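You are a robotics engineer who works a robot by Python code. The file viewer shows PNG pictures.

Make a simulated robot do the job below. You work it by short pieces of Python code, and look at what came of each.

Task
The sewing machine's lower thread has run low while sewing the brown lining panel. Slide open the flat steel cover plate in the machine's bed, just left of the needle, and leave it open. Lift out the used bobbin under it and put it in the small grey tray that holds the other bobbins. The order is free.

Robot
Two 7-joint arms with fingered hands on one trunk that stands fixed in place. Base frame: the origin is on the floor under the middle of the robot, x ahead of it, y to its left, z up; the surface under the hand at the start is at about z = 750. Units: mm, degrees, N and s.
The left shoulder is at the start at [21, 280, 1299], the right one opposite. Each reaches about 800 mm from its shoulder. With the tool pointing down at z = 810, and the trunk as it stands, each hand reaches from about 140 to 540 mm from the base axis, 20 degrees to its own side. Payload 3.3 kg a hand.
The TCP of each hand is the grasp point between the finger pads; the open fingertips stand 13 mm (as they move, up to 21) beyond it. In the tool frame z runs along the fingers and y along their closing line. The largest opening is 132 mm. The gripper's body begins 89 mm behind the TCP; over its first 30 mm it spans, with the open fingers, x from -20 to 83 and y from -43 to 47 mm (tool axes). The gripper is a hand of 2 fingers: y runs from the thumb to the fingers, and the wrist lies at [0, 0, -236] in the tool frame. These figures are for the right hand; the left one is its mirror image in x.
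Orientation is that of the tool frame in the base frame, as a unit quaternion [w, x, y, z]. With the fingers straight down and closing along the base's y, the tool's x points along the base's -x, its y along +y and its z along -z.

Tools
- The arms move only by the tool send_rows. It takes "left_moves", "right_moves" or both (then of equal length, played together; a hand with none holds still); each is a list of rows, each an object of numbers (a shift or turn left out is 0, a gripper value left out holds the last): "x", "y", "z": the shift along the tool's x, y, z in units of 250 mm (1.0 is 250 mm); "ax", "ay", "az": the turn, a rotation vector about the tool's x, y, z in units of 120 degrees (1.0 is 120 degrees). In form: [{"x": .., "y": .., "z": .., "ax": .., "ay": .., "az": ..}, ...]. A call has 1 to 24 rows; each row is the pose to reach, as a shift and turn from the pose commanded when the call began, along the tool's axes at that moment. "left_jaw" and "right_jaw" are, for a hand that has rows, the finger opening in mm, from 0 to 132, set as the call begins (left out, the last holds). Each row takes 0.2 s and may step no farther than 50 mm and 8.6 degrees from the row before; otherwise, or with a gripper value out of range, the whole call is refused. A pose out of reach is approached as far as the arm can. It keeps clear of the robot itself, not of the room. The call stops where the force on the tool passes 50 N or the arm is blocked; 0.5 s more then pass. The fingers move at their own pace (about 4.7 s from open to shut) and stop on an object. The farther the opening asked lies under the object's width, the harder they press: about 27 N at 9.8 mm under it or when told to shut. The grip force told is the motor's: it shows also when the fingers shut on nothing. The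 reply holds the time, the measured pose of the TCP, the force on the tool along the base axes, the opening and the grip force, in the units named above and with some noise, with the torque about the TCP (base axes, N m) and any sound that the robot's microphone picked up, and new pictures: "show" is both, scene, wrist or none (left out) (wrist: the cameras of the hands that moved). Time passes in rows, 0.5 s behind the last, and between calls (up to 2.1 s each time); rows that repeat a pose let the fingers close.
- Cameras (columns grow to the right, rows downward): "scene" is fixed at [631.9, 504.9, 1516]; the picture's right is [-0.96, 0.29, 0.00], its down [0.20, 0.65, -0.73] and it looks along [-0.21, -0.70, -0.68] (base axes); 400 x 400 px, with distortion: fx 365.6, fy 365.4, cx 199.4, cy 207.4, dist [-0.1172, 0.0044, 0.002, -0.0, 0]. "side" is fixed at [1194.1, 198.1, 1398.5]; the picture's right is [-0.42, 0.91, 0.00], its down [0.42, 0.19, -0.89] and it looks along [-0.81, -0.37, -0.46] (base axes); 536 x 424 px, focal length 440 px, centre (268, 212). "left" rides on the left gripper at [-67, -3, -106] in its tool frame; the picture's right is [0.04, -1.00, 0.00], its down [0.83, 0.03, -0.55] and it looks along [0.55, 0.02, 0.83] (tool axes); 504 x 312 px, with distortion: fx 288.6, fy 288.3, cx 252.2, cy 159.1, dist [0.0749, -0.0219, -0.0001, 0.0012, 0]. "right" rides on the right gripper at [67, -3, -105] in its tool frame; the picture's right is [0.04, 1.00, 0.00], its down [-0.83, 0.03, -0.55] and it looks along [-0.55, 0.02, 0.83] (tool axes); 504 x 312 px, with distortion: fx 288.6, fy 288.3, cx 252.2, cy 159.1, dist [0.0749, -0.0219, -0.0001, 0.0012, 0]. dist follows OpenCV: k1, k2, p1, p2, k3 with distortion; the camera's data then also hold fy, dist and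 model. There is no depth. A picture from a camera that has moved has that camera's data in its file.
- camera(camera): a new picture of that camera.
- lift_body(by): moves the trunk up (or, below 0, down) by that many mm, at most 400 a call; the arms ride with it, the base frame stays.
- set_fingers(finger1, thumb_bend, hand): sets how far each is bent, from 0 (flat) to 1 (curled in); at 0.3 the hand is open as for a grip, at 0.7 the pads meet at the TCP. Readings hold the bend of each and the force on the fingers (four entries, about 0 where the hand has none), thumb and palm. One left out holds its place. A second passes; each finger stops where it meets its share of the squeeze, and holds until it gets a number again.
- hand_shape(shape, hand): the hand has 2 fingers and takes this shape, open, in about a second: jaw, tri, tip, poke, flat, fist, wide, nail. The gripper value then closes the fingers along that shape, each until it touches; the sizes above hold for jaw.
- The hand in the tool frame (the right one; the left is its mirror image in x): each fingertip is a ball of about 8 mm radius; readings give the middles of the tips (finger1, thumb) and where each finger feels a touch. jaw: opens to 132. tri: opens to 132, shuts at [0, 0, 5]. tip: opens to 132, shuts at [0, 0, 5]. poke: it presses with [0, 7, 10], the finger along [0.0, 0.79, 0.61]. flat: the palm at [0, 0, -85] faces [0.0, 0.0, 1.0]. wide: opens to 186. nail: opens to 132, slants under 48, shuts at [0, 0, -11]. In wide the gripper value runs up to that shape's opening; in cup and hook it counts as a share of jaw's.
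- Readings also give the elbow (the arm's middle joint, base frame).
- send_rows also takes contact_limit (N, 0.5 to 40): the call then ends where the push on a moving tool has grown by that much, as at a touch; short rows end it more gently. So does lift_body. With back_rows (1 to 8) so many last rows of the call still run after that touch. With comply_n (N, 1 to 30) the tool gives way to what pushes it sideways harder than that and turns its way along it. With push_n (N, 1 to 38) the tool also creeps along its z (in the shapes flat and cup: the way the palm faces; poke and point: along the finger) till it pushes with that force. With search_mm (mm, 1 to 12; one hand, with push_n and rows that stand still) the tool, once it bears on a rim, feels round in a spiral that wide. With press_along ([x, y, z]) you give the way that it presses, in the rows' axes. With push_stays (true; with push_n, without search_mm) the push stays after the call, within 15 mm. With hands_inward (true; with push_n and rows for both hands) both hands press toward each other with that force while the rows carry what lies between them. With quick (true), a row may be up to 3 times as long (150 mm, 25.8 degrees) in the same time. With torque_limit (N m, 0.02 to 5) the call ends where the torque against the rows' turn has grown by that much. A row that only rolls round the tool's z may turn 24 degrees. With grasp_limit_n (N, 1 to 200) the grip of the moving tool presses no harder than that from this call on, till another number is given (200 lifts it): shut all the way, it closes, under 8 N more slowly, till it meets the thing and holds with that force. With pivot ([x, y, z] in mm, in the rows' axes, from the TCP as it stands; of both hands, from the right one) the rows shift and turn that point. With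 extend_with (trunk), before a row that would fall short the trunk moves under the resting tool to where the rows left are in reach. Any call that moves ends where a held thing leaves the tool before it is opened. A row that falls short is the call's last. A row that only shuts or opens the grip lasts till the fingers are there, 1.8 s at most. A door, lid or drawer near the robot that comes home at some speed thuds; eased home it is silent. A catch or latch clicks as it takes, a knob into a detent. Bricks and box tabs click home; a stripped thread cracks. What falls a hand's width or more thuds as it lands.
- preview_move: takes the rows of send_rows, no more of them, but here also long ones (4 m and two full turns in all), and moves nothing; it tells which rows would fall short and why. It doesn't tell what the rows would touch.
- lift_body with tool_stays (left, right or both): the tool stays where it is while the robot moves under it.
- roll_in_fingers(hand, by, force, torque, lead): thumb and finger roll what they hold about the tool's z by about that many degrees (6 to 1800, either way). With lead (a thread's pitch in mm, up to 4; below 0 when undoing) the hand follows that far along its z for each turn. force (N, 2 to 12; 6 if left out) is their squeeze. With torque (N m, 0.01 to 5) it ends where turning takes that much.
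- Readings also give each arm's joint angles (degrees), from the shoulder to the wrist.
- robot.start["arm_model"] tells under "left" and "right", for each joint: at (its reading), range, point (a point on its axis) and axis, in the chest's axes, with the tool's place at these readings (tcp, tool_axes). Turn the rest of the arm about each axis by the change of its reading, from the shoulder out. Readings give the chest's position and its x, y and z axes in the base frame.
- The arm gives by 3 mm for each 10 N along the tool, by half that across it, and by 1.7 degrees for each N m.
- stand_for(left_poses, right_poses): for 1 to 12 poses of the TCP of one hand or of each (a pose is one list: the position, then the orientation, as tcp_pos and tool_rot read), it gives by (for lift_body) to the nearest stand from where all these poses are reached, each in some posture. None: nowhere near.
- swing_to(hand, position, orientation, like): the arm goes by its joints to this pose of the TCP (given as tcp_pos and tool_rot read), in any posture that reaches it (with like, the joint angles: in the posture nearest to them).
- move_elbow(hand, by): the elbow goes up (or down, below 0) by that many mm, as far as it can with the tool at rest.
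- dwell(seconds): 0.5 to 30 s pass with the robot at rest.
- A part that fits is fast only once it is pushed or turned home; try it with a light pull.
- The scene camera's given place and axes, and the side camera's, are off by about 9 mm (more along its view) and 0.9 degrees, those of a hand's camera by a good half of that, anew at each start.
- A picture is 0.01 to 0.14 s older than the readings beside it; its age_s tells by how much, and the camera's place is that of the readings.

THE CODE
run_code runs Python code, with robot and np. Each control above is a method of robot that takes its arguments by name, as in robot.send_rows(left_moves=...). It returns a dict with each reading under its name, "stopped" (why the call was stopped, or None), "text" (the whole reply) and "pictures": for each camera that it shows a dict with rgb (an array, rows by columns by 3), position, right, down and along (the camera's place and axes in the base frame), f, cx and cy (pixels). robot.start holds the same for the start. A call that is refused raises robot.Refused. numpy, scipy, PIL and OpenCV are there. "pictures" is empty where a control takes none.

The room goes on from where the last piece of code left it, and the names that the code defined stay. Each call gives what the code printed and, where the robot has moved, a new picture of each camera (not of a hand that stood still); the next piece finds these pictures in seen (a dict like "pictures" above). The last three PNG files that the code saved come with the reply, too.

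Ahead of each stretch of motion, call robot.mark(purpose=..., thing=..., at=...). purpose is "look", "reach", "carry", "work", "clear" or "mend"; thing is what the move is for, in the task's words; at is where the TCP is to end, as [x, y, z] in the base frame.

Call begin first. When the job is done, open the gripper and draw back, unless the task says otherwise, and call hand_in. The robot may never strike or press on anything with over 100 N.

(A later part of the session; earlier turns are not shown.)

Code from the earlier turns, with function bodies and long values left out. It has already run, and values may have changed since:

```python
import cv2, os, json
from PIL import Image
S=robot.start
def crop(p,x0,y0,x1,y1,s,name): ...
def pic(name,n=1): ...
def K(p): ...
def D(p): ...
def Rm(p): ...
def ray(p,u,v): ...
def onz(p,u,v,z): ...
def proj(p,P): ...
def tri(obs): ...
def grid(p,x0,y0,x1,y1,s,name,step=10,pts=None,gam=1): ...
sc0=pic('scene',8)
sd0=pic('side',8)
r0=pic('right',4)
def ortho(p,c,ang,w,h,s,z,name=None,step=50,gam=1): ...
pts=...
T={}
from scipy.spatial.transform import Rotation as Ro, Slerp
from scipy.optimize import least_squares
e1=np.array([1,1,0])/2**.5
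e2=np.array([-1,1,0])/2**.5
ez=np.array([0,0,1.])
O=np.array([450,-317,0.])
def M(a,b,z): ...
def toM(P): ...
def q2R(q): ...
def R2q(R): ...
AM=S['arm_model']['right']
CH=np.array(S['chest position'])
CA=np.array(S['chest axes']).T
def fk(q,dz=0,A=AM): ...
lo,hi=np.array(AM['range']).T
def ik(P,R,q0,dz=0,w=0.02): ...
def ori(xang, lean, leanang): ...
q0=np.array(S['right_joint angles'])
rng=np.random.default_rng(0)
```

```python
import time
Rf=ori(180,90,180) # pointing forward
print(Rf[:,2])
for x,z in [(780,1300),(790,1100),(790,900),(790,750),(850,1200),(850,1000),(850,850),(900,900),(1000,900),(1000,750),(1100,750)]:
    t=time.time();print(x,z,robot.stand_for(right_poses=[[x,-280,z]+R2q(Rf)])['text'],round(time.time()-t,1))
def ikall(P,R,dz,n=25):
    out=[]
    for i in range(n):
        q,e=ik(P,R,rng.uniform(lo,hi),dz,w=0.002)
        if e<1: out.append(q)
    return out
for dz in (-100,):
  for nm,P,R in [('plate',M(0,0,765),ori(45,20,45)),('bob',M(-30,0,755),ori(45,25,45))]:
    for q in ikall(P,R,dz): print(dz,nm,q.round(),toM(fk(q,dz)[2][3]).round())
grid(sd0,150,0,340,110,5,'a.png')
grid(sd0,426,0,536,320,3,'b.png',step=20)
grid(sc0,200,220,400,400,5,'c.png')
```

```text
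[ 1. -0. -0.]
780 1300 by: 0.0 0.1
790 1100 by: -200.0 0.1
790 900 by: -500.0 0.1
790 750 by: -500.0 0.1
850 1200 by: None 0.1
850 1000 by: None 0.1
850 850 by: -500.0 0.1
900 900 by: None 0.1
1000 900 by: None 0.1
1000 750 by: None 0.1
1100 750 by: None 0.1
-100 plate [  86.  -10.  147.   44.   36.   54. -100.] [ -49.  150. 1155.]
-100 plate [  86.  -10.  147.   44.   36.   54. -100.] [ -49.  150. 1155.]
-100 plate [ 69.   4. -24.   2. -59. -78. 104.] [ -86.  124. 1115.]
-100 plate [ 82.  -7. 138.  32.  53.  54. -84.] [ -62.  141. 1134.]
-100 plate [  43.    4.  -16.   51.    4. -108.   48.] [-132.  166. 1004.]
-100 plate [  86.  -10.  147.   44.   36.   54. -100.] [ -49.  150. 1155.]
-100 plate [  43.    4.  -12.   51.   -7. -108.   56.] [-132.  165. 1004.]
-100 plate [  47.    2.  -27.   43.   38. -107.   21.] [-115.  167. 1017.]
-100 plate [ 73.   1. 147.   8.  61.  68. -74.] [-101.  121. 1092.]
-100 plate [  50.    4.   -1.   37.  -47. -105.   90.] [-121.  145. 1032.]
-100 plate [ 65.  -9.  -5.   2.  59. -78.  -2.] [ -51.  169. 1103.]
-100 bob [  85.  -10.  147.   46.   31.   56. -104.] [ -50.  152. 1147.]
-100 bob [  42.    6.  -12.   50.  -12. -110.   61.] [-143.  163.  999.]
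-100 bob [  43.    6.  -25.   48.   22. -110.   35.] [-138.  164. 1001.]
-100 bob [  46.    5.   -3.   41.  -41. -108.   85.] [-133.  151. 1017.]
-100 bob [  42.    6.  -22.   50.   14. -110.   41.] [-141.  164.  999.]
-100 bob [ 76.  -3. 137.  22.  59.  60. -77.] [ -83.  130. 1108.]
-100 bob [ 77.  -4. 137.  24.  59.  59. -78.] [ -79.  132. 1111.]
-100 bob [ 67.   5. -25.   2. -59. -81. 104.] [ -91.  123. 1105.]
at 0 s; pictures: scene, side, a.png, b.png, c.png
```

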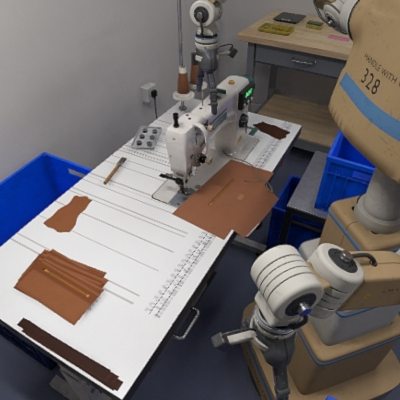

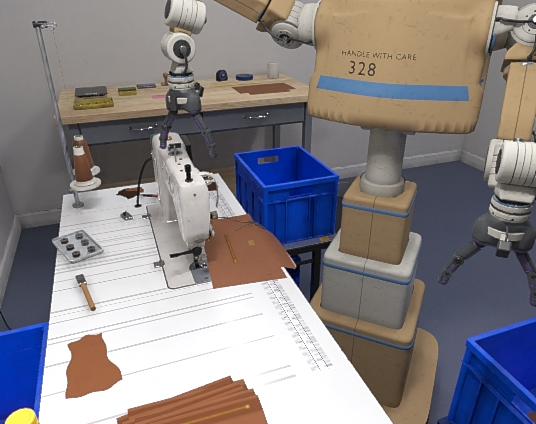

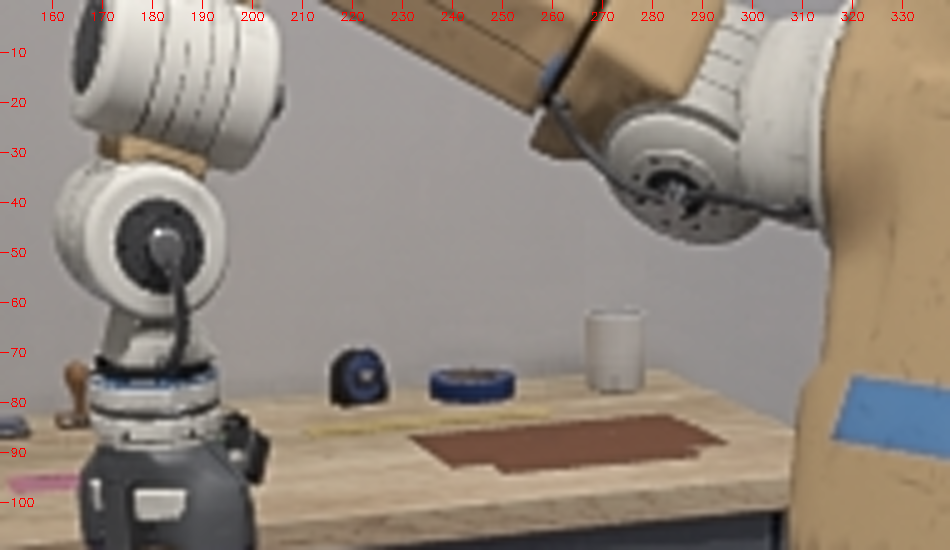

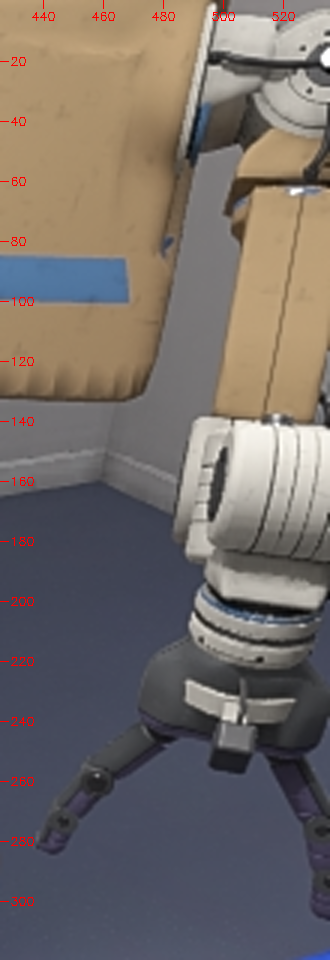

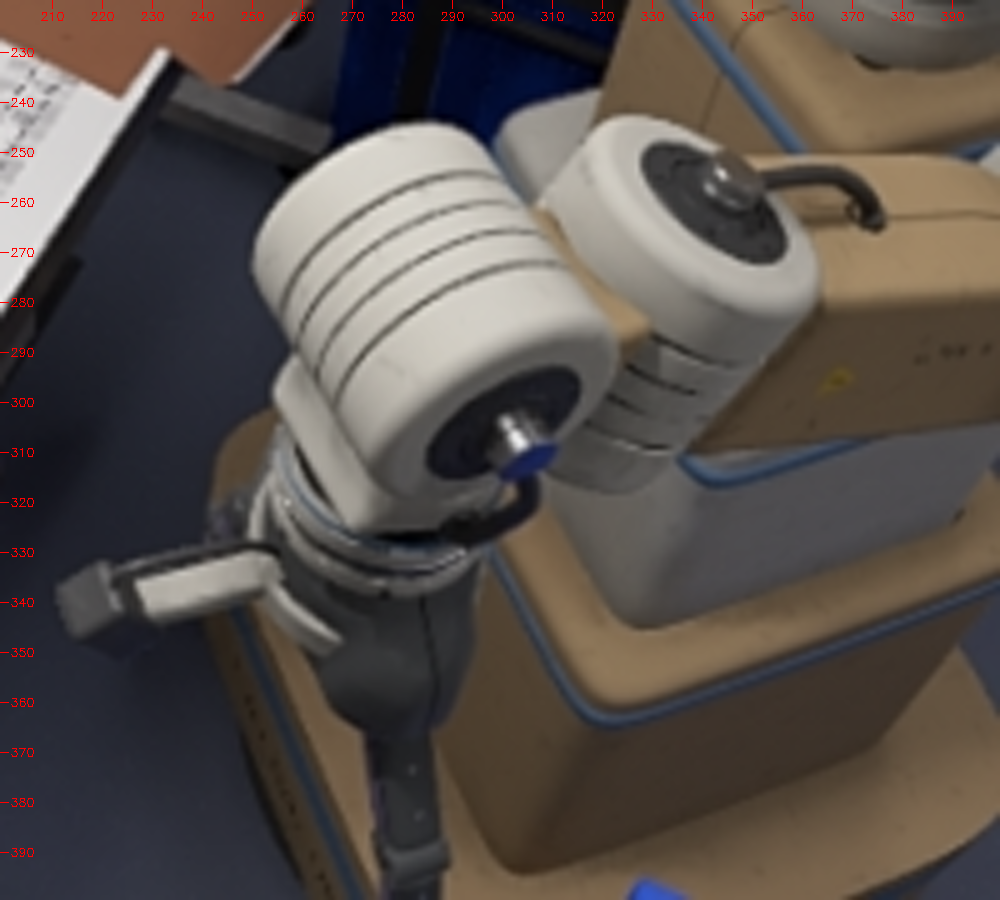

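```python
grid(sc0,160,65,260,180,9,'a.png')
grid(sd0,130,120,230,250,8,'b.png')
grid(r0,0,0,504,312,2,'c.png',step=20)
for z in range(1400,600,-50):
    a,b=600,1100;by=None
    while b-a>4:
        m=(a+b)/2;r=robot.stand_for(right_poses=[[m,-280,z]+R2q(Rf)])
        if r['by'] is None:b=m
        else:a=m;by=r['by']
    print(z,round(a),by)
```

```text
1400 788 100.0
1350 788 0.0
1300 791 0.0
1250 791 -100.0
1200 795 -100.0
1150 799 -200.0
1100 803 -200.0
1050 811 -300.0
1000 823 -400.0
950 830 -400.0
900 846 -500.0
850 854 -500.0
800 854 -500.0
750 854 -500.0
700 846 -500.0
650 834 -500.0
at 0 s; pictures: scene, side, a.png, b.png, c.png
```

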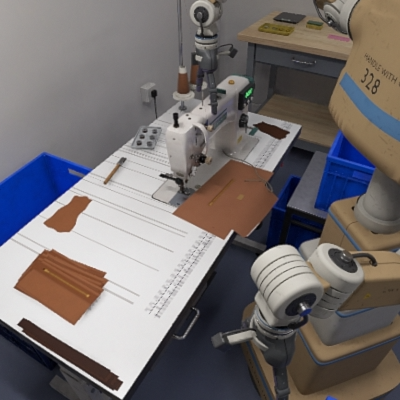

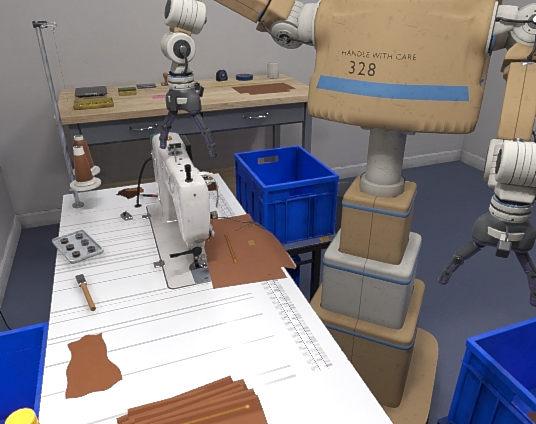

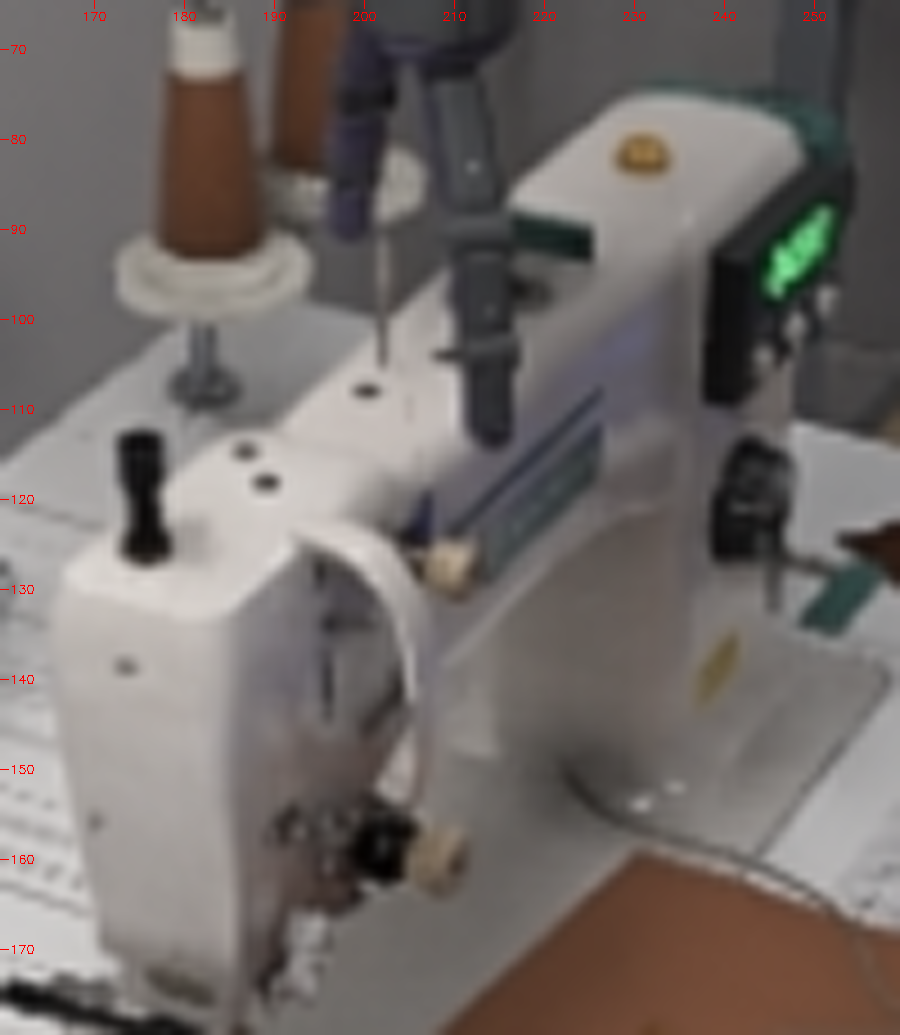

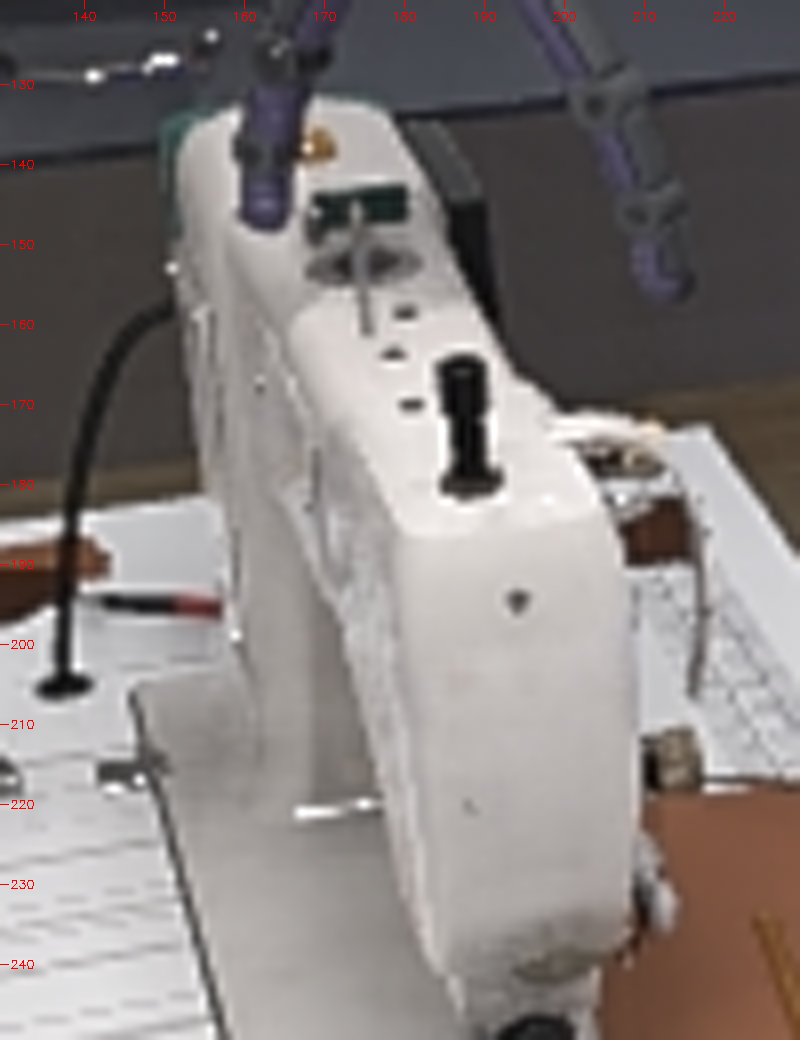

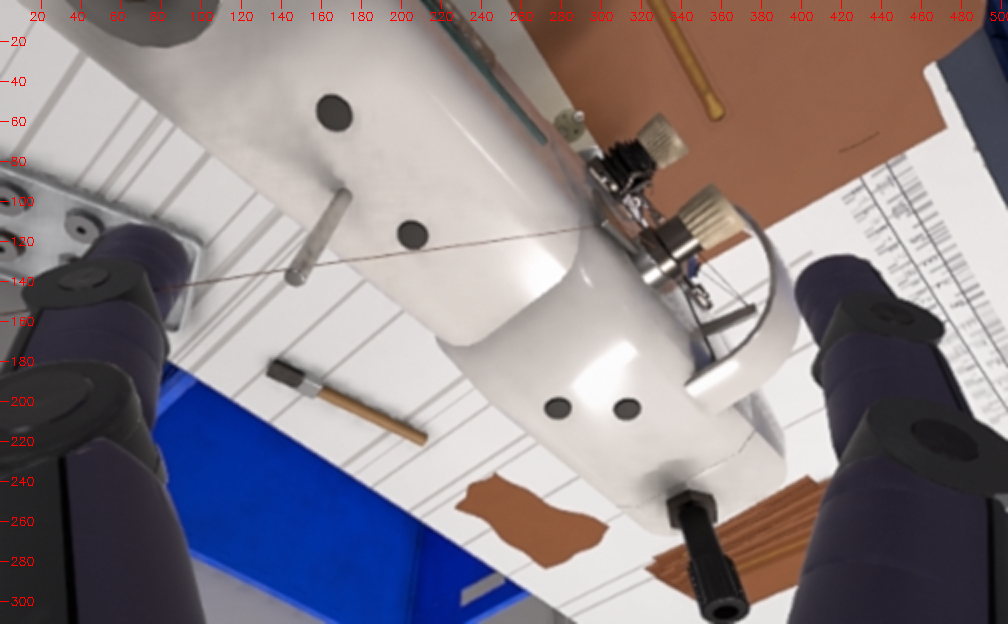

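```python
pts={
'notch':[(sc0,177.7,203.3),(sd0,205.8,277.5)],
'panelcorner':[(sc0,171.7,213.2),(sd0,212.8,288.2)],
'platecorner':[(sc0,167.3,203.2),(sd0,195,283.5)],
'leverend':[(sc0,159.5,174.8),(sd0,169.8,255.3)],
'leverhub':[(sc0,178.3,180.8),(sd0,197.2,250.5)],
'zipend':[(sc0,209.8,203.6),(sd0,235,260.3),(r0,356.5,54)],
'brushend':[(sc0,104.7,182.3),(sd0,92.8,308),(r0,212,219)],
'knobtop':[(sc0,175.1,113.5),(sd0,187.2,165.5),(r0,362.5,303.5)],
'dot1':[(sc0,186.8,114.6),(sd0,180.8,170),(r0,278.5,203.5)],
'pinTop':[(sc0,201.9,89.5),(sd0,174.1,144.8),(r0,147.3,137.5)],
'pinBase':[(sc0,202,105.3),(sd0,175.3,161.2),(r0,171,97)],
'dot2':[(sc0,189.1,118.1),(r0,313,204)],
'dot3':[(sc0,200.3,107.8),(sd0,178.6,163.7),(r0,205.8,117)],
'dot4':[(sd0,180.1,158.6),(r0,166.7,56),(sc0,209.3,103.9)],
'winder':[(sc0,217,96.7),(sd0,175,152.3)],
'greenR':[(sc0,225.3,89.8),(sd0,180.3,143)],
'oil':[(sc0,231,81),(sd0,169,137)],
'trayA':[(sc0,140,125.5),(sd0,51.5,238.5)],
'trayB':[(sc0,161,127),(sd0,82,229.5)],
'trayC':[(sc0,153.5,147.5),(sd0,103.5,249.5),(r0,103,123)],
'trayD':[(sc0,130.5,146),(sd0,71,261),(r0,89,166)],
'b1':[(sc0,144.3,129.3),(sd0,64,239.5)],
'b2':[(sc0,141.5,135.3),(sd0,69.5,245.7),(r0,0.5,123)],
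'b3':[(sc0,138.5,141.7),(sd0,75.7,252.5)],
'b4':[(sc0,154.2,130.2),(sd0,78.7,234.7)],
'b5':[(sc0,151.6,136.2),(sd0,84.4,240.7),(r0,2.5,99)],
'b6':[(sc0,148.8,142.5),(sd0,90.9,247.7),(r0,41,114)],
'screw1':[(sc0,173.4,138.6),(sd0,194.2,194.5)],
'lamp':[(sc0,179.5,174),(sd0,199,240.5)],
'tension':[(sc0,208.3,160.5),(sd0,213.5,214.5),(r0,333,69)],
'tension2':[(sc0,210,127.5),(sd0,209.5,176),(r0,357,108)],
'headTL':[(sc0,166.5,128),(sd0,179.5,186)],
'headTR':[(sc0,184,132.7),(sd0,205.5,184)],
'headBL':[(sc0,171,169.5),(sd0,183.5,238.5)],
'headBR':[(sc0,185.3,174),(sd0,208,236)],
'conetop':[(sc0,182.3,66.5),(sd0,77.5,146)],
}
T={}
for k,o in pts.items():
    X,e=tri(o);T[k]=X;print(k,toM(X),[list(map(float,x)) for x in e])
Rr=q2R(S['right_tool_rot']);Pr=np.array(S['right_tcp_pos'])
tips=np.array(S['right_fingertips'])@Rr.T+Pr
print(toM(tips),toM(Pr));print(proj(sc0,tips),proj(sd0,tips),proj(r0,tips))
Rl=q2R(S['left_tool_rot']);Pl=np.array(S['left_tcp_pos'])
tl=np.array(S['left_fingertips'])@Rl.T+Pl
print(proj(sd0,tl))
l0=S['pictures']['left']
print('crate corner',tri([(l0,248,163),(sd0,467,339)]))
```

```text
notch [  2.81   0.01 753.1 ] [[-0.0, -0.5], [0.3, 0.5]]
panelcorner [ 48.95   6.19 752.1 ] [[0.0, -0.4], [0.2, 0.4]]
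platecorner [ 16.08 -29.76 751.62] [[-0.0, -0.5], [0.3, 0.6]]
leverend [-22.47 -77.39 819.69] [[-0.0, -0.6], [0.4, 0.7]]
leverhub [-24.57 -11.03 818.33] [[-0.0, -0.4], [0.2, 0.4]]
zipend [-48.93  86.48 749.01] [[0.3, -0.9], [-1.0, 1.3], [2.7, -1.0]]
brushend [  25.48 -267.63  751.84] [[0.6, -0.5], [-1.6, 0.5], [1.5, -0.4]]
knobtop [ -36.46  -17.55 1037.73] [[0.3, 0.0], [-1.0, 0.1], [3.0, -0.3]]
dot1 [-106.2   -22.32 1000.59] [[0.2, -0.4], [-0.8, 0.3], [2.7, -1.1]]
pinTop [-197.08  -20.33 1037.65] [[0.4, 0.8], [-1.0, -0.9], [2.5, 0.3]]
pinBase [-197.34  -21.    989.91] [[0.1, -0.6], [-0.6, 0.4], [3.6, -1.7]]
dot2 [-91.16  -7.61 999.77] [[-0.2, -0.1], [0.6, -1.0]]
dot3 [-176.98  -16.05  990.67] [[0.1, -0.2], [-0.7, 0.1], [2.7, -1.2]]
dot4 [-212.79   -5.18  990.49] [[-0.4, 0.1], [3.0, -3.1], [-0.3, -0.3]]
winder [-273.88   -7.46  987.32] [[-0.0, -0.2], [0.1, 0.2]]
greenR [-293.29   11.89 1006.47] [[0.0, 0.1], [-0.1, -0.1]]
oil [-379.32   -6.49  999.57] [[0.0, 0.0], [-0.0, -0.0]]
trayA [-321.49 -368.71  759.27] [[-0.0, -0.3], [0.2, 0.3]]
trayB [-354.63 -289.28  755.7 ] [[-0.0, -0.1], [0.1, 0.1]]
trayC [-217.57 -235.22  756.47] [[-0.1, -0.5], [-0.7, -0.0], [2.1, -1.4]]
trayD [-189.81 -318.47  755.18] [[0.4, -0.7], [-1.4, 0.1], [2.9, -1.1]]
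b1 [-304.12 -335.54  759.37] [[-0.0, -0.2], [0.1, 0.2]]
b2 [-303.91 -339.49  741.51] [[2.4, -2.5], [-5.6, -0.3], [15.9, -2.2]]
b3 [-218.24 -302.87  760.34] [[-0.0, -0.2], [0.2, 0.3]]
b4 [-316.88 -296.82  759.64] [[-0.0, -0.3], [0.2, 0.3]]
b5 [-317.29 -299.94  741.63] [[2.3, -2.6], [-5.4, -0.1], [16.6, -1.7]]
b6 [-273.37 -284.04  740.68] [[2.4, -2.4], [-6.0, -0.2], [15.2, -2.5]]
screw1 [ -8.09  -9.8  977.33] [[-0.0, -0.1], [0.1, 0.1]]
lamp [-23.51  -4.98 846.73] [[-0.0, -0.2], [0.1, 0.2]]
tension [-101.72   51.18  867.24] [[0.0, -0.7], [0.0, 0.8], [0.8, -0.3]]
tension2 [-113.56   48.63  972.54] [[-0.0, 0.0], [-0.5, 0.0], [2.0, -1.0]]
headTL [-20.72 -38.55 996.71] [[-0.0, -0.4], [0.2, 0.4]]
headTR [-17.66  18.7  996.68] [[0.0, 0.6], [-0.3, -0.6]]
headBL [-30.76 -38.97 851.39] [[-0.1, -1.5], [0.9, 1.6]]
headBR [-20.28  17.04 856.8 ] [[-0.0, -0.2], [0.1, 0.2]]
conetop [-494.99 -264.74  963.51] [[-0.0, -0.4], [0.2, 0.5]]
[[-111.07   57.46 1028.65]
 [-216.36  -47.12 1028.15]] [-163.7     5.44 1032.9 ]
[[212.83 111.04]
 [197.49  88.96]] [[211.35 154.63]
 [161.76 146.35]] [[418.82 148.37]
 [ 81.4  134.88]]
[[528.61 302.97]
 [438.5  281.95]]
crate corner (array([258.14, 296.23, 631.65]), [array([-0.5, -0.1]), array([-0.4, -0.2])])
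at 0 s; pictures: none, as the robot has not moved
```

```python
def rows_from(P0,R0,poses):
    out=[]
    for P,R in poses:
        d=R0.T@(np.array(P)-P0)/250;a=np.degrees(Ro.from_matrix(R0.T@R).as_rotvec())/120
        out.append(dict(x=float(d[0]),y=float(d[1]),z=float(d[2]),ax=float(a[0]),ay=float(a[1]),az=float(a[2])))
    return out
poses=[(np.array([x,280,1290.]),Rf) for x in (700,770,780,790,800,805,810,815,820,830,850)]
r=robot.preview_move(left_moves=rows_from(Pl,Rl,poses));print(r.keys());print(r['text'])
poses=[(Pr+[0,0,50],Rr),(M(60,20,1080),ori(100,0,0)),(M(60,0,900),ori(45,15,45)),(M(0,0,765),ori(45,20,45))]
r=robot.preview_move(right_moves=rows_from(Pr,Rr,poses));print(r['text'])
```

```text
dict_keys(['stopped', 'text', 'left hand would fall short', 'left fingertips at the last pose, as now bent (base frame)', 'pictures'])
left hand would fall short: row 10, 11 (row 10: the arm is stretched; short by 7.0 mm and 0.0 degrees; no clear posture reaches the last pose from here; with extend_with the robot looks for a place from which the rows are in reach)
left fingertips at the last pose, as now bent (base frame): [[853.0, 353.0, 1293.0], [853.0, 204.0, 1292.0]]
right hand would fall short: row 2, 3, 4 (row 2: joint 1, 2, 5 at its end (1 is at the shoulder); short by 62.0 mm and 22.0 degrees; the last pose is in reach with the trunk moved by -150.0 mm; with extend_with the robot looks for a place from which the rows are in reach)
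right fingertips at the last pose, as now bent (base frame): [[501.0, -370.0, 763.0], [396.0, -265.0, 763.0]]
at 0 s; pictures: scene, side
```

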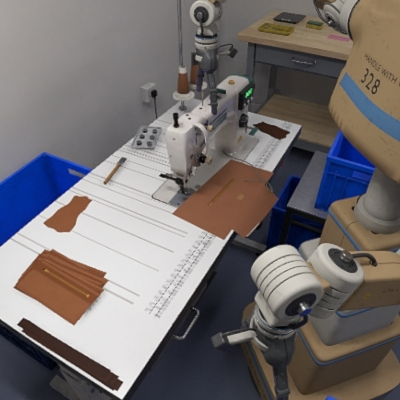

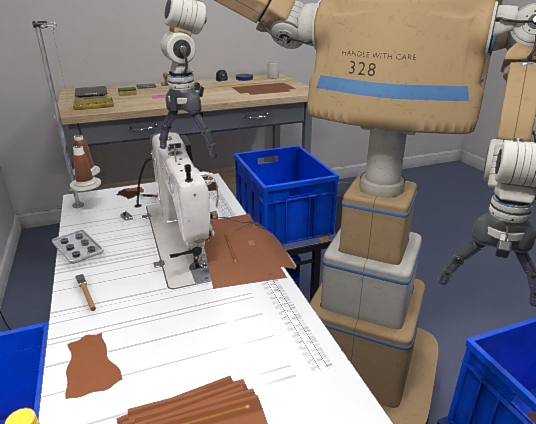

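```python
def trunk(dz):
    # small forward shift as trunk lowers
    return np.array([np.interp(-dz,[0,100,200,300,400],[0,3,11,22,40]),0,dz])
AX=[np.array(a)/np.linalg.norm(a) for a in AM['axis']];PT=[np.array(p) for p in AM['point']]
def rot(a,t):
    Kx=np.array([[0,-a[2],a[1]],[a[2],0,-a[0]],[-a[1],a[0],0]]);return np.eye(3)+np.sin(t)*Kx+(1-np.cos(t))*Kx@Kx
def FK(q,dz=0,ch=None,ca=None):
    ch=CH+trunk(dz) if ch is None else ch; ca=CA if ca is None else ca
    R=ca.copy();t=ch.copy();P=[];A=[]
    for i in range(7):
        P.append(R@PT[i]+t);A.append(R@AX[i]);Ri=rot(AX[i],np.radians(q[i]-AM['at'][i]))
        t=R@(PT[i]-Ri@PT[i])+t;R=R@Ri
    return R@np.array(AM['tcp'])+t,R@np.array(AM['tool_axes']).T,P,A
def fk(q,dz=0): return FK(q,dz)[:3]
def sbox(X,a,b,r=0):
    a=np.array(a,float);b=np.array(b,float);d=np.abs(X-(a+b)/2)-((b-a)/2-r)
    return np.linalg.norm(np.maximum(d,0),axis=-1)+np.minimum(d.max(-1),0)-r
OBS={'head':([-120,-44,842],[-8,24,1002],10),'arm':([-430,-45,890],[-110,28,992],14),'col':([-440,-55,750],[-320,40,995],14),
'knob':([-45,-26,1000],[-27,-8,1039],3),'pin':([-201,-24,990],[-193,-16,1040],2),'winder':([-284,-17,985],[-264,3,1004],3),'green':([-299,-26,985],[-287,14,1009],1),
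'disp':([-420,30,895],[-310,62,1000],3),'lever':([-32,-80,807],[-20,0,830],3),'bars':([-62,-25,752],[-38,0,845],2),'guard':([-75,20,890],[-45,66,1000],8),'tens':([-125,20,850],[-88,60,985],5)}
def sdf(X):
    Xm=toM(X);d=np.array([sbox(Xm,*v) for v in OBS.values()]);return d.min(0),d.argmin(0)
def cyl(c,a,r,h):
    u=np.cross(a,[.3,.5,.8]);u/=np.linalg.norm(u);v=np.cross(a,u);t=np.linspace(0,2*np.pi,16,endpoint=False)
    ring=np.outer(np.cos(t),u)*(r-5)+np.outer(np.sin(t),v)*(r-5)
    return np.vstack([c+ring+a*s for s in np.linspace(-h+5,h-5,5)])
HAND=[([0,0,z],31) for z in (-200,-180,-160,-150)]+[([0,y,z],22) for y in(-24,0,24) for z in(-120,-105)]+[([x,-3,z],16) for x,z in((45,-125),(60,-125),(74,-114))]
for sg in(-1,1):
    HAND+=[([0,sg*y,z],r) for y,z,r in((28,-85,11),(33,-70,11),(38,-55,11),(42,-40,13),(35,-25,10),(28,-12,11),(19,5,8))]
HP=np.array([h[0] for h in HAND],float);HR=np.array([h[1] for h in HAND],float)
def body(F):
    p,R,P,A=F;s=np.linspace(0,1,14)[:,None]
    return {'upper':(P[1]+(P[3]-P[1])*s,45),'fore':(P[3]+(P[4]-P[3])*s,38),'j5':(cyl(P[4],A[4],34,46),5),'j6':(cyl(P[5],A[5],36,44),5),'hand':(p+HP@R.T,HR)}
def clear(F,verbose=False):
    out={}
    for k,(X,r) in body(F).items():
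        d,i=sdf(X);d=d-r;j=d.argmin();out[k]=(round(float(d[j]),1) if verbose else d[j],list(OBS)[i[j]])
    return out if verbose else np.array([v[0] for v in out.values()])
from scipy.optimize import minimize
def desc(R):
    z=R[:,2];lean=np.degrees(np.arccos(-z[2]));la=np.degrees(np.arctan2(-z[1],-z[0]))
    R0=ori(0,lean,la).T@R
    return np.round([-np.degrees(np.arctan2(R0[1,0],R0[0,0])),lean,la],1)
def opt_tray(Pt,q0,dz0,maxlean=30):
    def F(x): return FK(x[:7],x[7]*4)
    cons=[dict(type='eq',fun=lambda x:(F(x)[0]+5*F(x)[1][:,2]-Pt)/5),dict(type='ineq',fun=lambda x:np.r_[(clear(F(x))-x[8])/5,maxlean-np.degrees(np.arccos(-F(x)[1][2,2]))])]
    s=minimize(lambda x:-x[8],np.r_[q0,dz0/4,0],bounds=list(zip(lo+3,hi-3))+[(-60,10),(-100,100)],constraints=cons,method='SLSQP',options=dict(maxiter=150))
    x=s.x;f=F(x);print(s.success,x[:7].round(),round(x[7]*4),round(x[8],1),desc(f[1]),clear(f,True));return x
for Pt in (M(-246.6,-292,760),M(-257,-263,760)):
  for q in ([54,37,18,13,-4,-49,9],[70,37,90,10,30,10,0],[70,37,-90,10,-30,-10,0],[80,37,135,13,20,49,-90]):
    opt_tray(Pt,np.array(q,float),-120)
```

```text
False [ 68.  47. -50.   7. -49. -17.  10.] -145 23.1 [112.4  26.2 142.6] {'upper': (41.1, 'green'), 'fore': (23.1, 'green'), 'j5': (70.2, 'col'), 'j6': (87.6, 'arm'), 'hand': (126.4, 'arm')}
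True [ 71.  37.  93.   6.  48. -10.  -0.] -133 29.7 [-37.6  27.1 138.5] {'upper': (44.0, 'green'), 'fore': (29.7, 'pin'), 'j5': (79.5, 'arm'), 'j6': (83.4, 'arm'), 'hand': (122.8, 'arm')}
False [  80.   53. -125.   37.  -34.   11.   -2.] -134 33.8 [-175.2   27.7  138.5] {'upper': (63.4, 'green'), 'fore': (33.8, 'green'), 'j5': (51.8, 'arm'), 'j6': (82.0, 'arm'), 'hand': (120.8, 'arm')}
True [ 98.  36. 144.  49.  32.  15. -90.] -185 38.0 [-15.   27.  147.5] {'upper': (59.3, 'pin'), 'fore': (38.0, 'green'), 'j5': (51.8, 'arm'), 'j6': (89.5, 'arm'), 'hand': (125.1, 'arm')}
True [ 58.  37.  15.   5.  -2. -52.   9.] -89 23.8 [ 44.1  17.9 126.6] {'upper': (67.1, 'green'), 'fore': (23.8, 'pin'), 'j5': (33.1, 'arm'), 'j6': (104.1, 'arm'), 'hand': (124.7, 'arm')}
True [ 68.  36. 103.  10.  49.  -5.  -0.] -98 39.2 [-45.9  23.1 137. ] {'upper': (63.2, 'green'), 'fore': (39.2, 'green'), 'j5': (79.4, 'col'), 'j6': (72.1, 'arm'), 'hand': (106.7, 'arm')}
False [  91.   52. -144.   45.  -35.   18.   -1.] -144 48.6 [-166.7   20.7  132.7] {'upper': (83.2, 'green'), 'fore': (48.6, 'pin'), 'j5': (54.7, 'arm'), 'j6': (81.8, 'arm'), 'hand': (114.5, 'arm')}
True [ 97.  36. 144.  49.  34.  20. -90.] -165 47.7 [-14.3  20.3 144.8] {'upper': (71.9, 'pin'), 'fore': (47.7, 'green'), 'j5': (55.7, 'arm'), 'j6': (85.0, 'arm'), 'hand': (117.0, 'arm')}
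at 0 s; pictures: none, as the robot has not moved
```

```python
def ikj(P,R,q0,dz,j=None,val=None,w=0.01):
    def r(q):
        p,Rt,_,_=FK(q,dz)
        return np.r_[p-P,200*Ro.from_matrix(Rt@R.T).as_rotvec(),w*(q-q0),0 if j is None else (q[j]-val)*.3]
    s=least_squares(r,np.clip(q0,lo+.1,hi-.1),bounds=(lo,hi));return s.x,np.linalg.norm(s.fun[:6])
qs=np.array(S['right_joint angles'])
def swing_eval(qa,qb,dz):
    Fs=[FK(qa+(qb-qa)*s,dz) for s in np.linspace(0,1,31)]
    P=np.array([f[0] for f in Fs]);a,b=P[0],P[-1];t=np.clip((P-a)@(b-a)/((b-a)@(b-a)),0,1)
    dev=np.linalg.norm(P-a-t[:,None]*(b-a),axis=1).max()
    return round(dev),round(P[:,2].min()),round(min(clear(f).min() for f in Fs))
seeds={-140:[95,20,-140,50,-35,50,180-10],-110:[85,25,-110,50,-60,35,160],-80:[70,25,-80,50,80,-20,-70],-50:[55,15,-50,50,55,-90,0],-15:[43,4,-12,51,-7,-108,56],20:[50,4,20,45,-50,-100,90],110:[80,-10,110,45,70,40,-70],140:[86,-10,140,44,36,54,-100]}
for nm,P,R,dz in [('hover',M(60,0,1030),ori(45,10,45),0),('plate',M(0,0,763),ori(45,18,45),-150),('plateend',M(55,0,763),ori(45,18,45),-150),('bob',M(-30,0,755),ori(45,27,45),-150)]:
    sols=[]
    for i in range(60):
        q,e=ikj(P,R,rng.uniform(lo,hi),dz,w=0.003)
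        if e<1 and all(np.abs(q-s).max()>20 for s in sols): sols.append(q)
    for q in sorted(sols,key=lambda q:q[2]):
        print(nm,q.round(),clear(FK(q,dz)).round(),swing_eval(qs,q,0) if nm=='hover' else '')
```

```text
hover [ 102.   -3. -145.   31.  -81.   51.  164.] [288. 268. 263. 214.  66.] (263, 835, -48)
hover [  82.  -11.  -26.    2.   84. -109.  -27.] [261. 220. 207. 216.  66.] (489, 930, -4)
hover [  84.    4.   12.    2.  -84. -109.  125.] [238. 185. 169. 220.  66.] (368, 911, -15)
hover [100.  -6. 135.  26.  84.  53. -61.] [274. 247. 234. 221.  66.] (777, 895, -31)
hover [108. -12. 143.  50.  61.  53. -86.] [324. 249. 232. 223.  66.] (766, 917, -24)
plate [  86.    3. -128.   31.  -83.   25.  162.] [80. 61. 88. 28. 18.] 
plate [ 82. -12. 103.  30.  84.  24. -63.] [87. 45. 43. 32. 18.] 
plate [ 90. -16. 125.  50.  64.  39. -84.] [123.  37.  28.  44.  18.] 
plateend [  55.   -2.  -25.   38.   32. -109.   27.] [52. 30. 67. 82. 73.] 
plateend [  52.   -1.  -17.   45.    7. -110.   47.] [50. 15. 49. 82. 73.] 
plateend [ 71. -11. -12.   2.  49. -87.  10.] [92. 75. 93. 84. 73.] 
plateend [  57.   -1.   -2.   35.  -37. -108.   84.] [37. -5. 32. 97. 73.] 
bob [  59.   -3.  -45.   16.   79. -115.  -19.] [58. 35. 47. 31. -2.] 
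bob [ 66.  -9. -21.   2.  77. -92. -19.] [77. 55. 68. 31. -2.] 
bob [ 71.   6. -17.   2. -77. -92. 120.] [ 48. -24. -17.  36.  -2.] 
bob [  62.    5.    7.   16.  -79. -115.  120.] [ 26. -49. -15.  36.  -2.] 
bob [ 83.  -9. 124.  32.  73.  51. -70.] [79. 22. 18. 41. -2.] 
bob [  94.  -14.  146.   57.   33.   56. -105.] [131.  24.  13.  42.  -2.]
at 0 s; pictures: none, as the robot has not moved
```

```python
for la in (45,70,90,110,135):
  for lean in (25,32,40):
    for dz in (-100,-160):
      P=M(-30,0,757);R=ori(la,lean,la)
      res=[]
      for sd,j3 in (([90,5,-135,50,-60,35,120],-135),([43,4,-15,51,0,-100,10],-15)):
        q,e=ikj(P,R,np.array(sd,float),dz,2,j3)
        res.append((q.round().astype(int).tolist(),round(e),clear(FK(q,dz)).round().astype(int).tolist()))
      print(la,lean,dz,res)
def path_cost(qa,qb,Pt,Rt):
    Fs=[FK(qa+(qb-qa)*s,0) for s in np.linspace(0,1,15)]
    P=np.array([f[0] for f in Fs]);a,b=P[0],P[-1];t=np.clip((P-a)@(b-a)/((b-a)@(b-a)),0,1)
    dev=np.linalg.norm(P-a-t[:,None]*(b-a),axis=1)
    return np.r_[np.maximum(dev-170,0)*2,np.maximum(min(a[2],b[2])-30-P[:,2],0)*3,(b-Pt)*.3,60*Ro.from_matrix(Fs[-1][1]@Rt.T).as_rotvec(),[max(0,20-clear(f).min())*3 for f in Fs[1:]]]
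for sd in ([100,20,-130,50,-70,35,120],[60,20,-60,70,-60,-30,80],[50,10,-15,70,0,-100,10]):
    s=least_squares(lambda q:path_cost(qs,q,M(50,60,1000),ori(90,20,90)),np.array(sd,float),bounds=(lo+6,hi-6),max_nfev=40)
    f=FK(s.x);print(s.x.round(),round(s.cost),toM(f[0]),desc(f[1]),swing_eval(qs,s.x,0))
```

```text
45 25 -100 [([78, -2, -147, 26, -74, 38, 167], 9, [97, 59, 75, 14, -6]), ([40, 6, -15, 53, -4, -111, 54], 0, [62, -21, -14, 26, -2])]
45 25 -160 [([86, 1, -139, 33, -84, 33, 164], 1, [73, 54, 84, 23, -2]), ([67, -9, -21, 2, 84, -93, -26], 2, [72, 52, 68, 26, -1])]
45 32 -100 [([77, -4, -147, 25, -78, 35, 167], 26, [100, 70, 86, 19, -12]), ([50, 4, -15, 32, -22, -107, 72], 0, [56, -17, -6, 59, -3])]
45 32 -160 [([86, -3, -147, 33, -84, 38, 165], 15, [77, 62, 96, 31, -8]), ([65, -9, -32, 2, 67, -101, -9], 1, [75, 56, 65, 49, -2])]
45 40 -100 [([76, -6, -147, 25, -82, 32, 166], 47, [102, 77, 96, 26, -14]), ([59, -2, -27, 12, -2, -100, 57], 9, [74, 23, 23, 72, -7])]
45 40 -160 [([87, -3, -147, 38, -84, 35, 169], 36, [82, 67, 103, 35, -12]), ([66, 1, -15, 9, -41, -109, 90], 0, [36, -5, 17, 94, -3])]
70 25 -100 [([83, 4, -135, 47, -74, 14, 156], 0, [109, 68, 79, 20, -3]), ([33, 8, -15, 67, -22, -111, 49], 0, [81, -19, -9, 25, -3])]
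70 25 -160 [([94, 9, -135, 64, -76, 16, 163], 0, [100, 63, 80, 20, -3]), ([34, 11, -22, 76, -1, -115, 32], 30, [70, -16, -5, 17, 1])]
70 32 -100 [([74, -8, -142, 20, -81, 20, 144], 3, [105, 84, 104, 42, 5]), ([40, 5, -15, 53, -43, -112, 70], 0, [66, -15, -8, 60, 6])]
70 32 -160 [([89, 1, -136, 49, -84, 16, 156], 0, [84, 70, 107, 44, 6]), ([41, 9, -29, 61, -3, -115, 37], 33, [52, -5, 12, 57, 10])]
70 40 -100 [([72, -11, -147, 21, -83, 20, 147], 18, [112, 97, 121, 58, -2]), ([48, 3, -25, 35, -48, -108, 80], 1, [62, 2, 13, 89, 5])]
70 40 -160 [([86, -7, -147, 43, -84, 24, 157], 9, [92, 85, 132, 63, 2]), ([65, -1, -16, 9, -84, -112, 113], 2, [40, 4, 25, 83, 6])]
90 25 -100 [([87, 10, -135, 68, -68, 1, 152], 0, [125, 67, 70, 17, -6]), ([27, 10, -15, 78, -31, -109, 39], 0, [102, -19, -15, 18, -6])]
90 25 -160 [([98, 13, -135, 80, -71, 4, 156], 0, [117, 62, 74, 17, -6]), ([27, 15, -24, 91, -2, -115, 17], 17, [96, -7, -11, 11, -8])]
90 32 -100 [([83, 3, -135, 59, -75, 0, 151], 0, [112, 77, 94, 43, 4]), ([32, 7, -15, 68, -55, -112, 62], 0, [86, -14, -2, 53, 4])]
90 32 -160 [([94, 7, -135, 74, -78, 3, 157], 0, [102, 71, 99, 42, 4]), ([30, 17, -32, 87, -4, -115, 23], 21, [86, 3, 1, 33, 3])]
90 40 -100 [([77, -5, -135, 44, -82, -3, 146], 0, [105, 90, 121, 70, 3]), ([42, 3, -19, 47, -79, -115, 92], 0, [68, 3, 11, 84, 3])]
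90 40 -160 [([90, -1, -137, 65, -84, 3, 156], 0, [92, 81, 129, 69, 3]), ([34, 17, -41, 81, -4, -115, 29], 27, [72, 12, 19, 58, 1])]
110 25 -100 [([90, 15, -135, 82, -64, -11, 140], 0, [135, 55, 55, 14, -5]), ([21, 13, -15, 88, -34, -104, 23], 0, [114, -16, -16, 18, -5])]
110 25 -160 [([100, 17, -135, 93, -68, -8, 145], 0, [126, 53, 60, 13, -5]), ([22, 13, -15, 100, -19, -115, 7], 0, [115, -5, -14, 13, -5])]
110 32 -100 [([87, 10, -135, 79, -70, -15, 145], 0, [122, 67, 80, 32, -2]), ([26, 11, -15, 81, -64, -108, 53], 0, [109, -20, -19, 47, -2])]
110 32 -160 [([97, 12, -135, 92, -74, -11, 151], 0, [114, 64, 86, 32, -2]), ([23, 15, -22, 99, -25, -115, 19], 1, [104, 5, -6, 34, -3])]
110 40 -100 [([82, 4, -135, 73, -78, -19, 149], 0, [107, 78, 110, 56, -3]), ([30, 8, -19, 71, -84, -114, 77], 0, [95, 0, 5, 72, -3])]
110 40 -160 [([93, 5, -135, 88, -81, -14, 156], 0, [97, 73, 118, 55, -3]), ([26, 20, -35, 98, -22, -115, 27], 5, [84, 19, 7, 57, -4])]
135 25 -100 [([91, 24, -135, 95, -57, -26, 118], 0, [122, 29, 30, -13, -15]), ([13, 17, -15, 99, -21, -94, -10], 0, [107, 11, 0, -13, -15])]
135 25 -160 [([101, 26, -135, 106, -62, -22, 123], 0, [109, 33, 33, -13, -15]), ([14, 17, -15, 110, -6, -106, -26], 0, [107, 19, 5, -12, -15])]
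135 32 -100 [([88, 20, -135, 96, -63, -34, 126], 0, [122, 41, 39, 9, -9]), ([22, 18, -16, 91, -84, -95, 51], 0, [91, -27, -18, 25, -9])]
135 32 -160 [([99, 21, -135, 107, -69, -29, 133], 0, [111, 43, 47, 9, -9]), ([13, 18, -15, 111, -29, -104, -3], 0, [103, 21, 9, 9, -9])]
135 40 -100 [([84, 14, -135, 94, -72, -41, 136], 0, [110, 53, 65, 35, -9]), ([26, 23, -34, 92, -84, -96, 67], 2, [70, -7, -19, 53, -11])]
135 40 -160 [([94, 15, -135, 107, -79, -36, 145], 0, [99, 53, 76, 34, -9]), ([15, 17, -15, 109, -61, -106, 27], 0, [104, 16, 2, 37, -9])]
[ 108.   42. -108.  138.  -78.    6.  166.] 2293 [-100.45  164.37 1011.18] [107.8   2.7  43.1] (78, 979, -1)
[ 90.  51. -74.  78. -78.  -2. 110.] 2703 [  33.7   -86.02 1090.1 ] [  97.1   28.1 -150.8] (125, 1004, -6)
[  25.   16.  -13.  123.    1. -109.   -2.] 1366 [  18.66  -24.26 1065.32] [103.2  39.9 160.9] (171, 1035, 2)
at 0 s; pictures: none, as the robot has not moved
```

```python
for Pa,Ra in [(Pr+[0,0,70],Rr),(M(-150,100,1100),ori(170,0,0)),(M(-150,160,1090),ori(150,0,0)),(M(-170,140,1090),ori(130,0,0))]:
    qa,e=ikj(Pa,Ra,qs,0);print('A',toM(Pa),qa.round(),round(e))
    print(robot.preview_move(right_moves=rows_from(Pr,Rr,[(Pr+[0,0,30],Rr),(Pa,Ra)]))['text'].split('\n')[0])
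    for Pb,Rb in [(M(-80,160,1060),ori(120,0,0)),(M(-40,140,1050),ori(110,0,0)),(M(0,120,1040),ori(110,0,0)),(M(20,100,1000),ori(100,5,100))]:
        for j3 in (-110,-135):
            qb,e=ikj(Pb,Rb,np.array([108,42,-108,120,-78,6,150.]),0,2,j3)
            print('    B',toM(Pb),qb.round(),round(e),swing_eval(qa,qb,0))
```

```text
A [-163.7     5.44 1102.9 ] [-26. 133.  19. 113. -61.  29.  48.] 0
every row is in reach
    B [ -80.  160. 1060.] [ 120.   42. -110.  137.  -74.   16.  153.] 0 (70, 1036, 48)
    B [ -80.  160. 1060.] [ 137.   33. -135.  137.  -53.   16.  154.] 0 (100, 1041, 44)
    B [ -40.  140. 1050.] [ 116.   37. -110.  124.  -75.   14.  156.] 0 (76, 1020, 34)
    B [ -40.  140. 1050.] [ 132.   28. -135.  125.  -52.   18.  159.] 0 (99, 1029, 37)
    B [  -0.  120. 1040.] [ 112.   31. -110.  111.  -76.   14.  148.] 0 (85, 1002, 18)
    B [  -0.  120. 1040.] [ 127.   23. -135.  113.  -51.   20.  154.] 0 (102, 1015, 24)
    B [  20.  100. 1000.] [ 104.   24. -110.   99.  -78.    8.  154.] 0 (108, 959, -11)
    B [  20.  100. 1000.] [ 119.   16. -135.  103.  -54.   17.  161.] 0 (117, 970, 1)
A [-150.  100. 1100.] [-22. 134.  27. 135. -57.  25.  82.] 0
every row is in reach
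    B [ -80.  160. 1060.] [ 120.   42. -110.  137.  -74.   16.  153.] 0 (60, 1051, 94)
    B [ -80.  160. 1060.] [ 137.   33. -135.  137.  -53.   16.  154.] 0 (116, 1050, 100)
    B [ -40.  140. 1050.] [ 116.   37. -110.  124.  -75.   14.  156.] 0 (59, 1038, 72)
    B [ -40.  140. 1050.] [ 132.   28. -135.  125.  -52.   18.  159.] 0 (118, 1037, 80)
    B [  -0.  120. 1040.] [ 112.   31. -110.  111.  -76.   14.  148.] 0 (61, 1024, 49)
    B [  -0.  120. 1040.] [ 127.   23. -135.  113.  -51.   20.  154.] 0 (122, 1023, 73)
    B [  20.  100. 1000.] [ 104.   24. -110.   99.  -78.    8.  154.] 0 (73, 977, 17)
    B [  20.  100. 1000.] [ 119.   16. -135.  103.  -54.   17.  161.] 0 (137, 976, 48)
A [-150.  160. 1090.] [-19. 147.  21. 144. -40.  23. 115.] 11
right hand would fall short: row 2 (row 2: joint 2, 4 at its end (1 is at the shoulder); short by 21.0 mm and 4.0 degrees; the last pose is in reach with the trunk moved by -100.0 mm; with extend_with the robot looks for a place from which the rows are in reach)
    B [ -80.  160. 1060.] [ 120.   42. -110.  137.  -74.   16.  153.] 0 (65, 1052, 100)
    B [ -80.  160. 1060.] [ 137.   33. -135.  137.  -53.   16.  154.] 0 (123, 1051, 100)
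    B [ -40.  140. 1050.] [ 116.   37. -110.  124.  -75.   14.  156.] 0 (72, 1039, 80)
    B [ -40.  140. 1050.] [ 132.   28. -135.  125.  -52.   18.  159.] 0 (122, 1038, 80)
    B [  -0.  120. 1040.] [ 112.   31. -110.  111.  -76.   14.  148.] 0 (86, 1025, 57)
    B [  -0.  120. 1040.] [ 127.   23. -135.  113.  -51.   20.  154.] 0 (122, 1024, 74)
    B [  20.  100. 1000.] [ 104.   24. -110.   99.  -78.    8.  154.] 0 (101, 978, 16)
    B [  20.  100. 1000.] [ 119.   16. -135.  103.  -54.   17.  161.] 0 (131, 977, 59)
A [-170.  140. 1090.] [-14. 147.  10. 144. -37.  22. 128.] 7
right hand would fall short: row 2 (row 2: joint 4 at its end (1 is at the shoulder); short by 14.0 mm and 5.0 degrees; the last pose is in reach with the trunk moved by -50.0 mm; with extend_with the robot looks for a place from which the rows are in reach)
    B [ -80.  160. 1060.] [ 120.   42. -110.  137.  -74.   16.  153.] 0 (65, 1050, 100)
    B [ -80.  160. 1060.] [ 137.   33. -135.  137.  -53.   16.  154.] 0 (121, 1050, 100)
    B [ -40.  140. 1050.] [ 116.   37. -110.  124.  -75.   14.  156.] 0 (60, 1037, 76)
    B [ -40.  140. 1050.] [ 132.   28. -135.  125.  -52.   18.  159.] 0 (119, 1037, 80)
    B [  -0.  120. 1040.] [ 112.   31. -110.  111.  -76.   14.  148.] 0 (64, 1022, 50)
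    B [  -0.  120. 1040.] [ 127.   23. -135.  113.  -51.   20.  154.] 0 (119, 1022, 74)
    B [  20.  100. 1000.] [ 104.   24. -110.   99.  -78.    8.  154.] 0 (80, 975, 12)
    B [  20.  100. 1000.] [ 119.   16. -135.  103.  -54.   17.  161.] 0 (130, 976, 51)
at 0 s; pictures: scene, side
```

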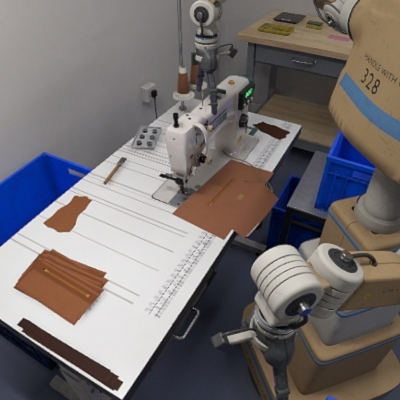

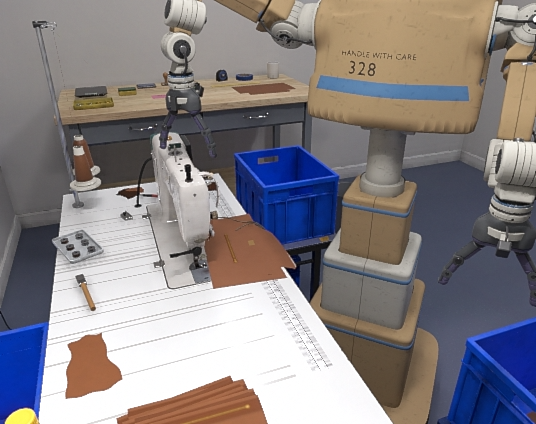

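```python
from scipy.interpolate import PchipInterpolator
L=S;LOG=[]
def cur(): return np.array(L['right_tcp_pos'],float),q2R(L['right_tool_rot'])
def curF(): return FK(np.array(L['right_joint angles']),ch=np.array(L['chest position']),ca=np.array(L['chest axes']).T)
def upd(r,quiet=False):
    global L
    L=r;LOG.append(r);P,R=cur()
    if not quiet:
        print('t',r['t'],'stop',r['stopped'],'M',toM(P),'ori',desc(R),'F',r['right_wrist_force'],'w',r['right_grip_width'],'g',r['right_gripper_force'])
        print('   q',r['right_joint angles'],'elbow',toM(r['right_elbow']),'chest',r['chest position'],'tips',r['right_fingertips'])
        print('   ',clear(curF(),True))
    return r
def path(wps,step=30,astep=6,n=None,start=None,ease=True):
    P0,R0=start or cur();Ps=np.array([P0]+[w[0] for w in wps]);Rs=[R0]+[w[1] for w in wps]
    d=[max(np.linalg.norm(Ps[i+1]-Ps[i])/step,np.degrees(Ro.from_matrix(Rs[i].T@Rs[i+1]).magnitude())/astep,1e-3) for i in range(len(wps))]
    s=np.r_[0,np.cumsum(d)];n=n or int(np.ceil(s[-1]))+(2 if ease else 0)
    v=np.ones(n)
    if ease and n>=3: v[0]=v[-1]=.4
    if ease and n>=6: v[1]=v[-2]=.8
    u=np.minimum(np.cumsum(v)/v.sum(),1)*s[-1]
    return list(zip(PchipInterpolator(s,Ps)(u),Slerp(s,Ro.from_matrix(Rs))(u).as_matrix()))
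def prev(wps,**k):
    print(robot.preview_move(right_moves=rows_from(*cur(),path(wps,**k)))['text'].split('\n')[0])
def go(wps,jaw=None,step=30,astep=6,n=None,hold=0,ease=True,**kw):
    ps=path(wps,step,astep,n,ease=ease);ps+=[ps[-1]]*hold
    if jaw is not None: kw['right_jaw']=jaw
    return upd(robot.send_rows(right_moves=rows_from(*cur(),ps),**kw))
def mark(p,t,P): robot.mark(purpose=p,thing=t,at=[round(float(x),1) for x in P])
Pb,Rb=M(0,120,1045),ori(112,0,0)
mark('reach','steel cover plate',Pb)
r=go([(Pr+[4,0,35],Rr),(M(-135,80,1095),ori(168,0,0))],jaw=60)
qa=np.array(L['right_joint angles'])
qb,e=ikj(Pb,Rb,np.array([120,27,-122,112,-63,17,150.]),0,2,-125);print(qb,e,swing_eval(qa,qb,0))
```

```text
t 2.7 stop None M [-136.4   80.4 1097.1] ori [168.1   0.3 -69.4] F [-0.1, -0.1, -0.4] w 59.7 g 0.1
   q [-25.8, 134.6, 28.4, 130.3, -58.3, 25.2, 81.0] elbow [-334.53  108.4  1480.8 ] chest [5.5, -1.0, 1298.1] tips [[-0.1, 37.4, 4.4], [-0.5, -38.0, 4.7]]
    {'upper': (357.9, 'disp'), 'fore': (345.5, 'pin'), 'j5': (345.2, 'pin'), 'j6': (271.9, 'pin'), 'hand': (104.5, 'pin')}
[ 122.24   27.08 -124.99  112.37  -61.79   18.92  149.29] 8.904315709925961e-05 (90, 1028, 53)
at 3 s; pictures: scene, right, side
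```

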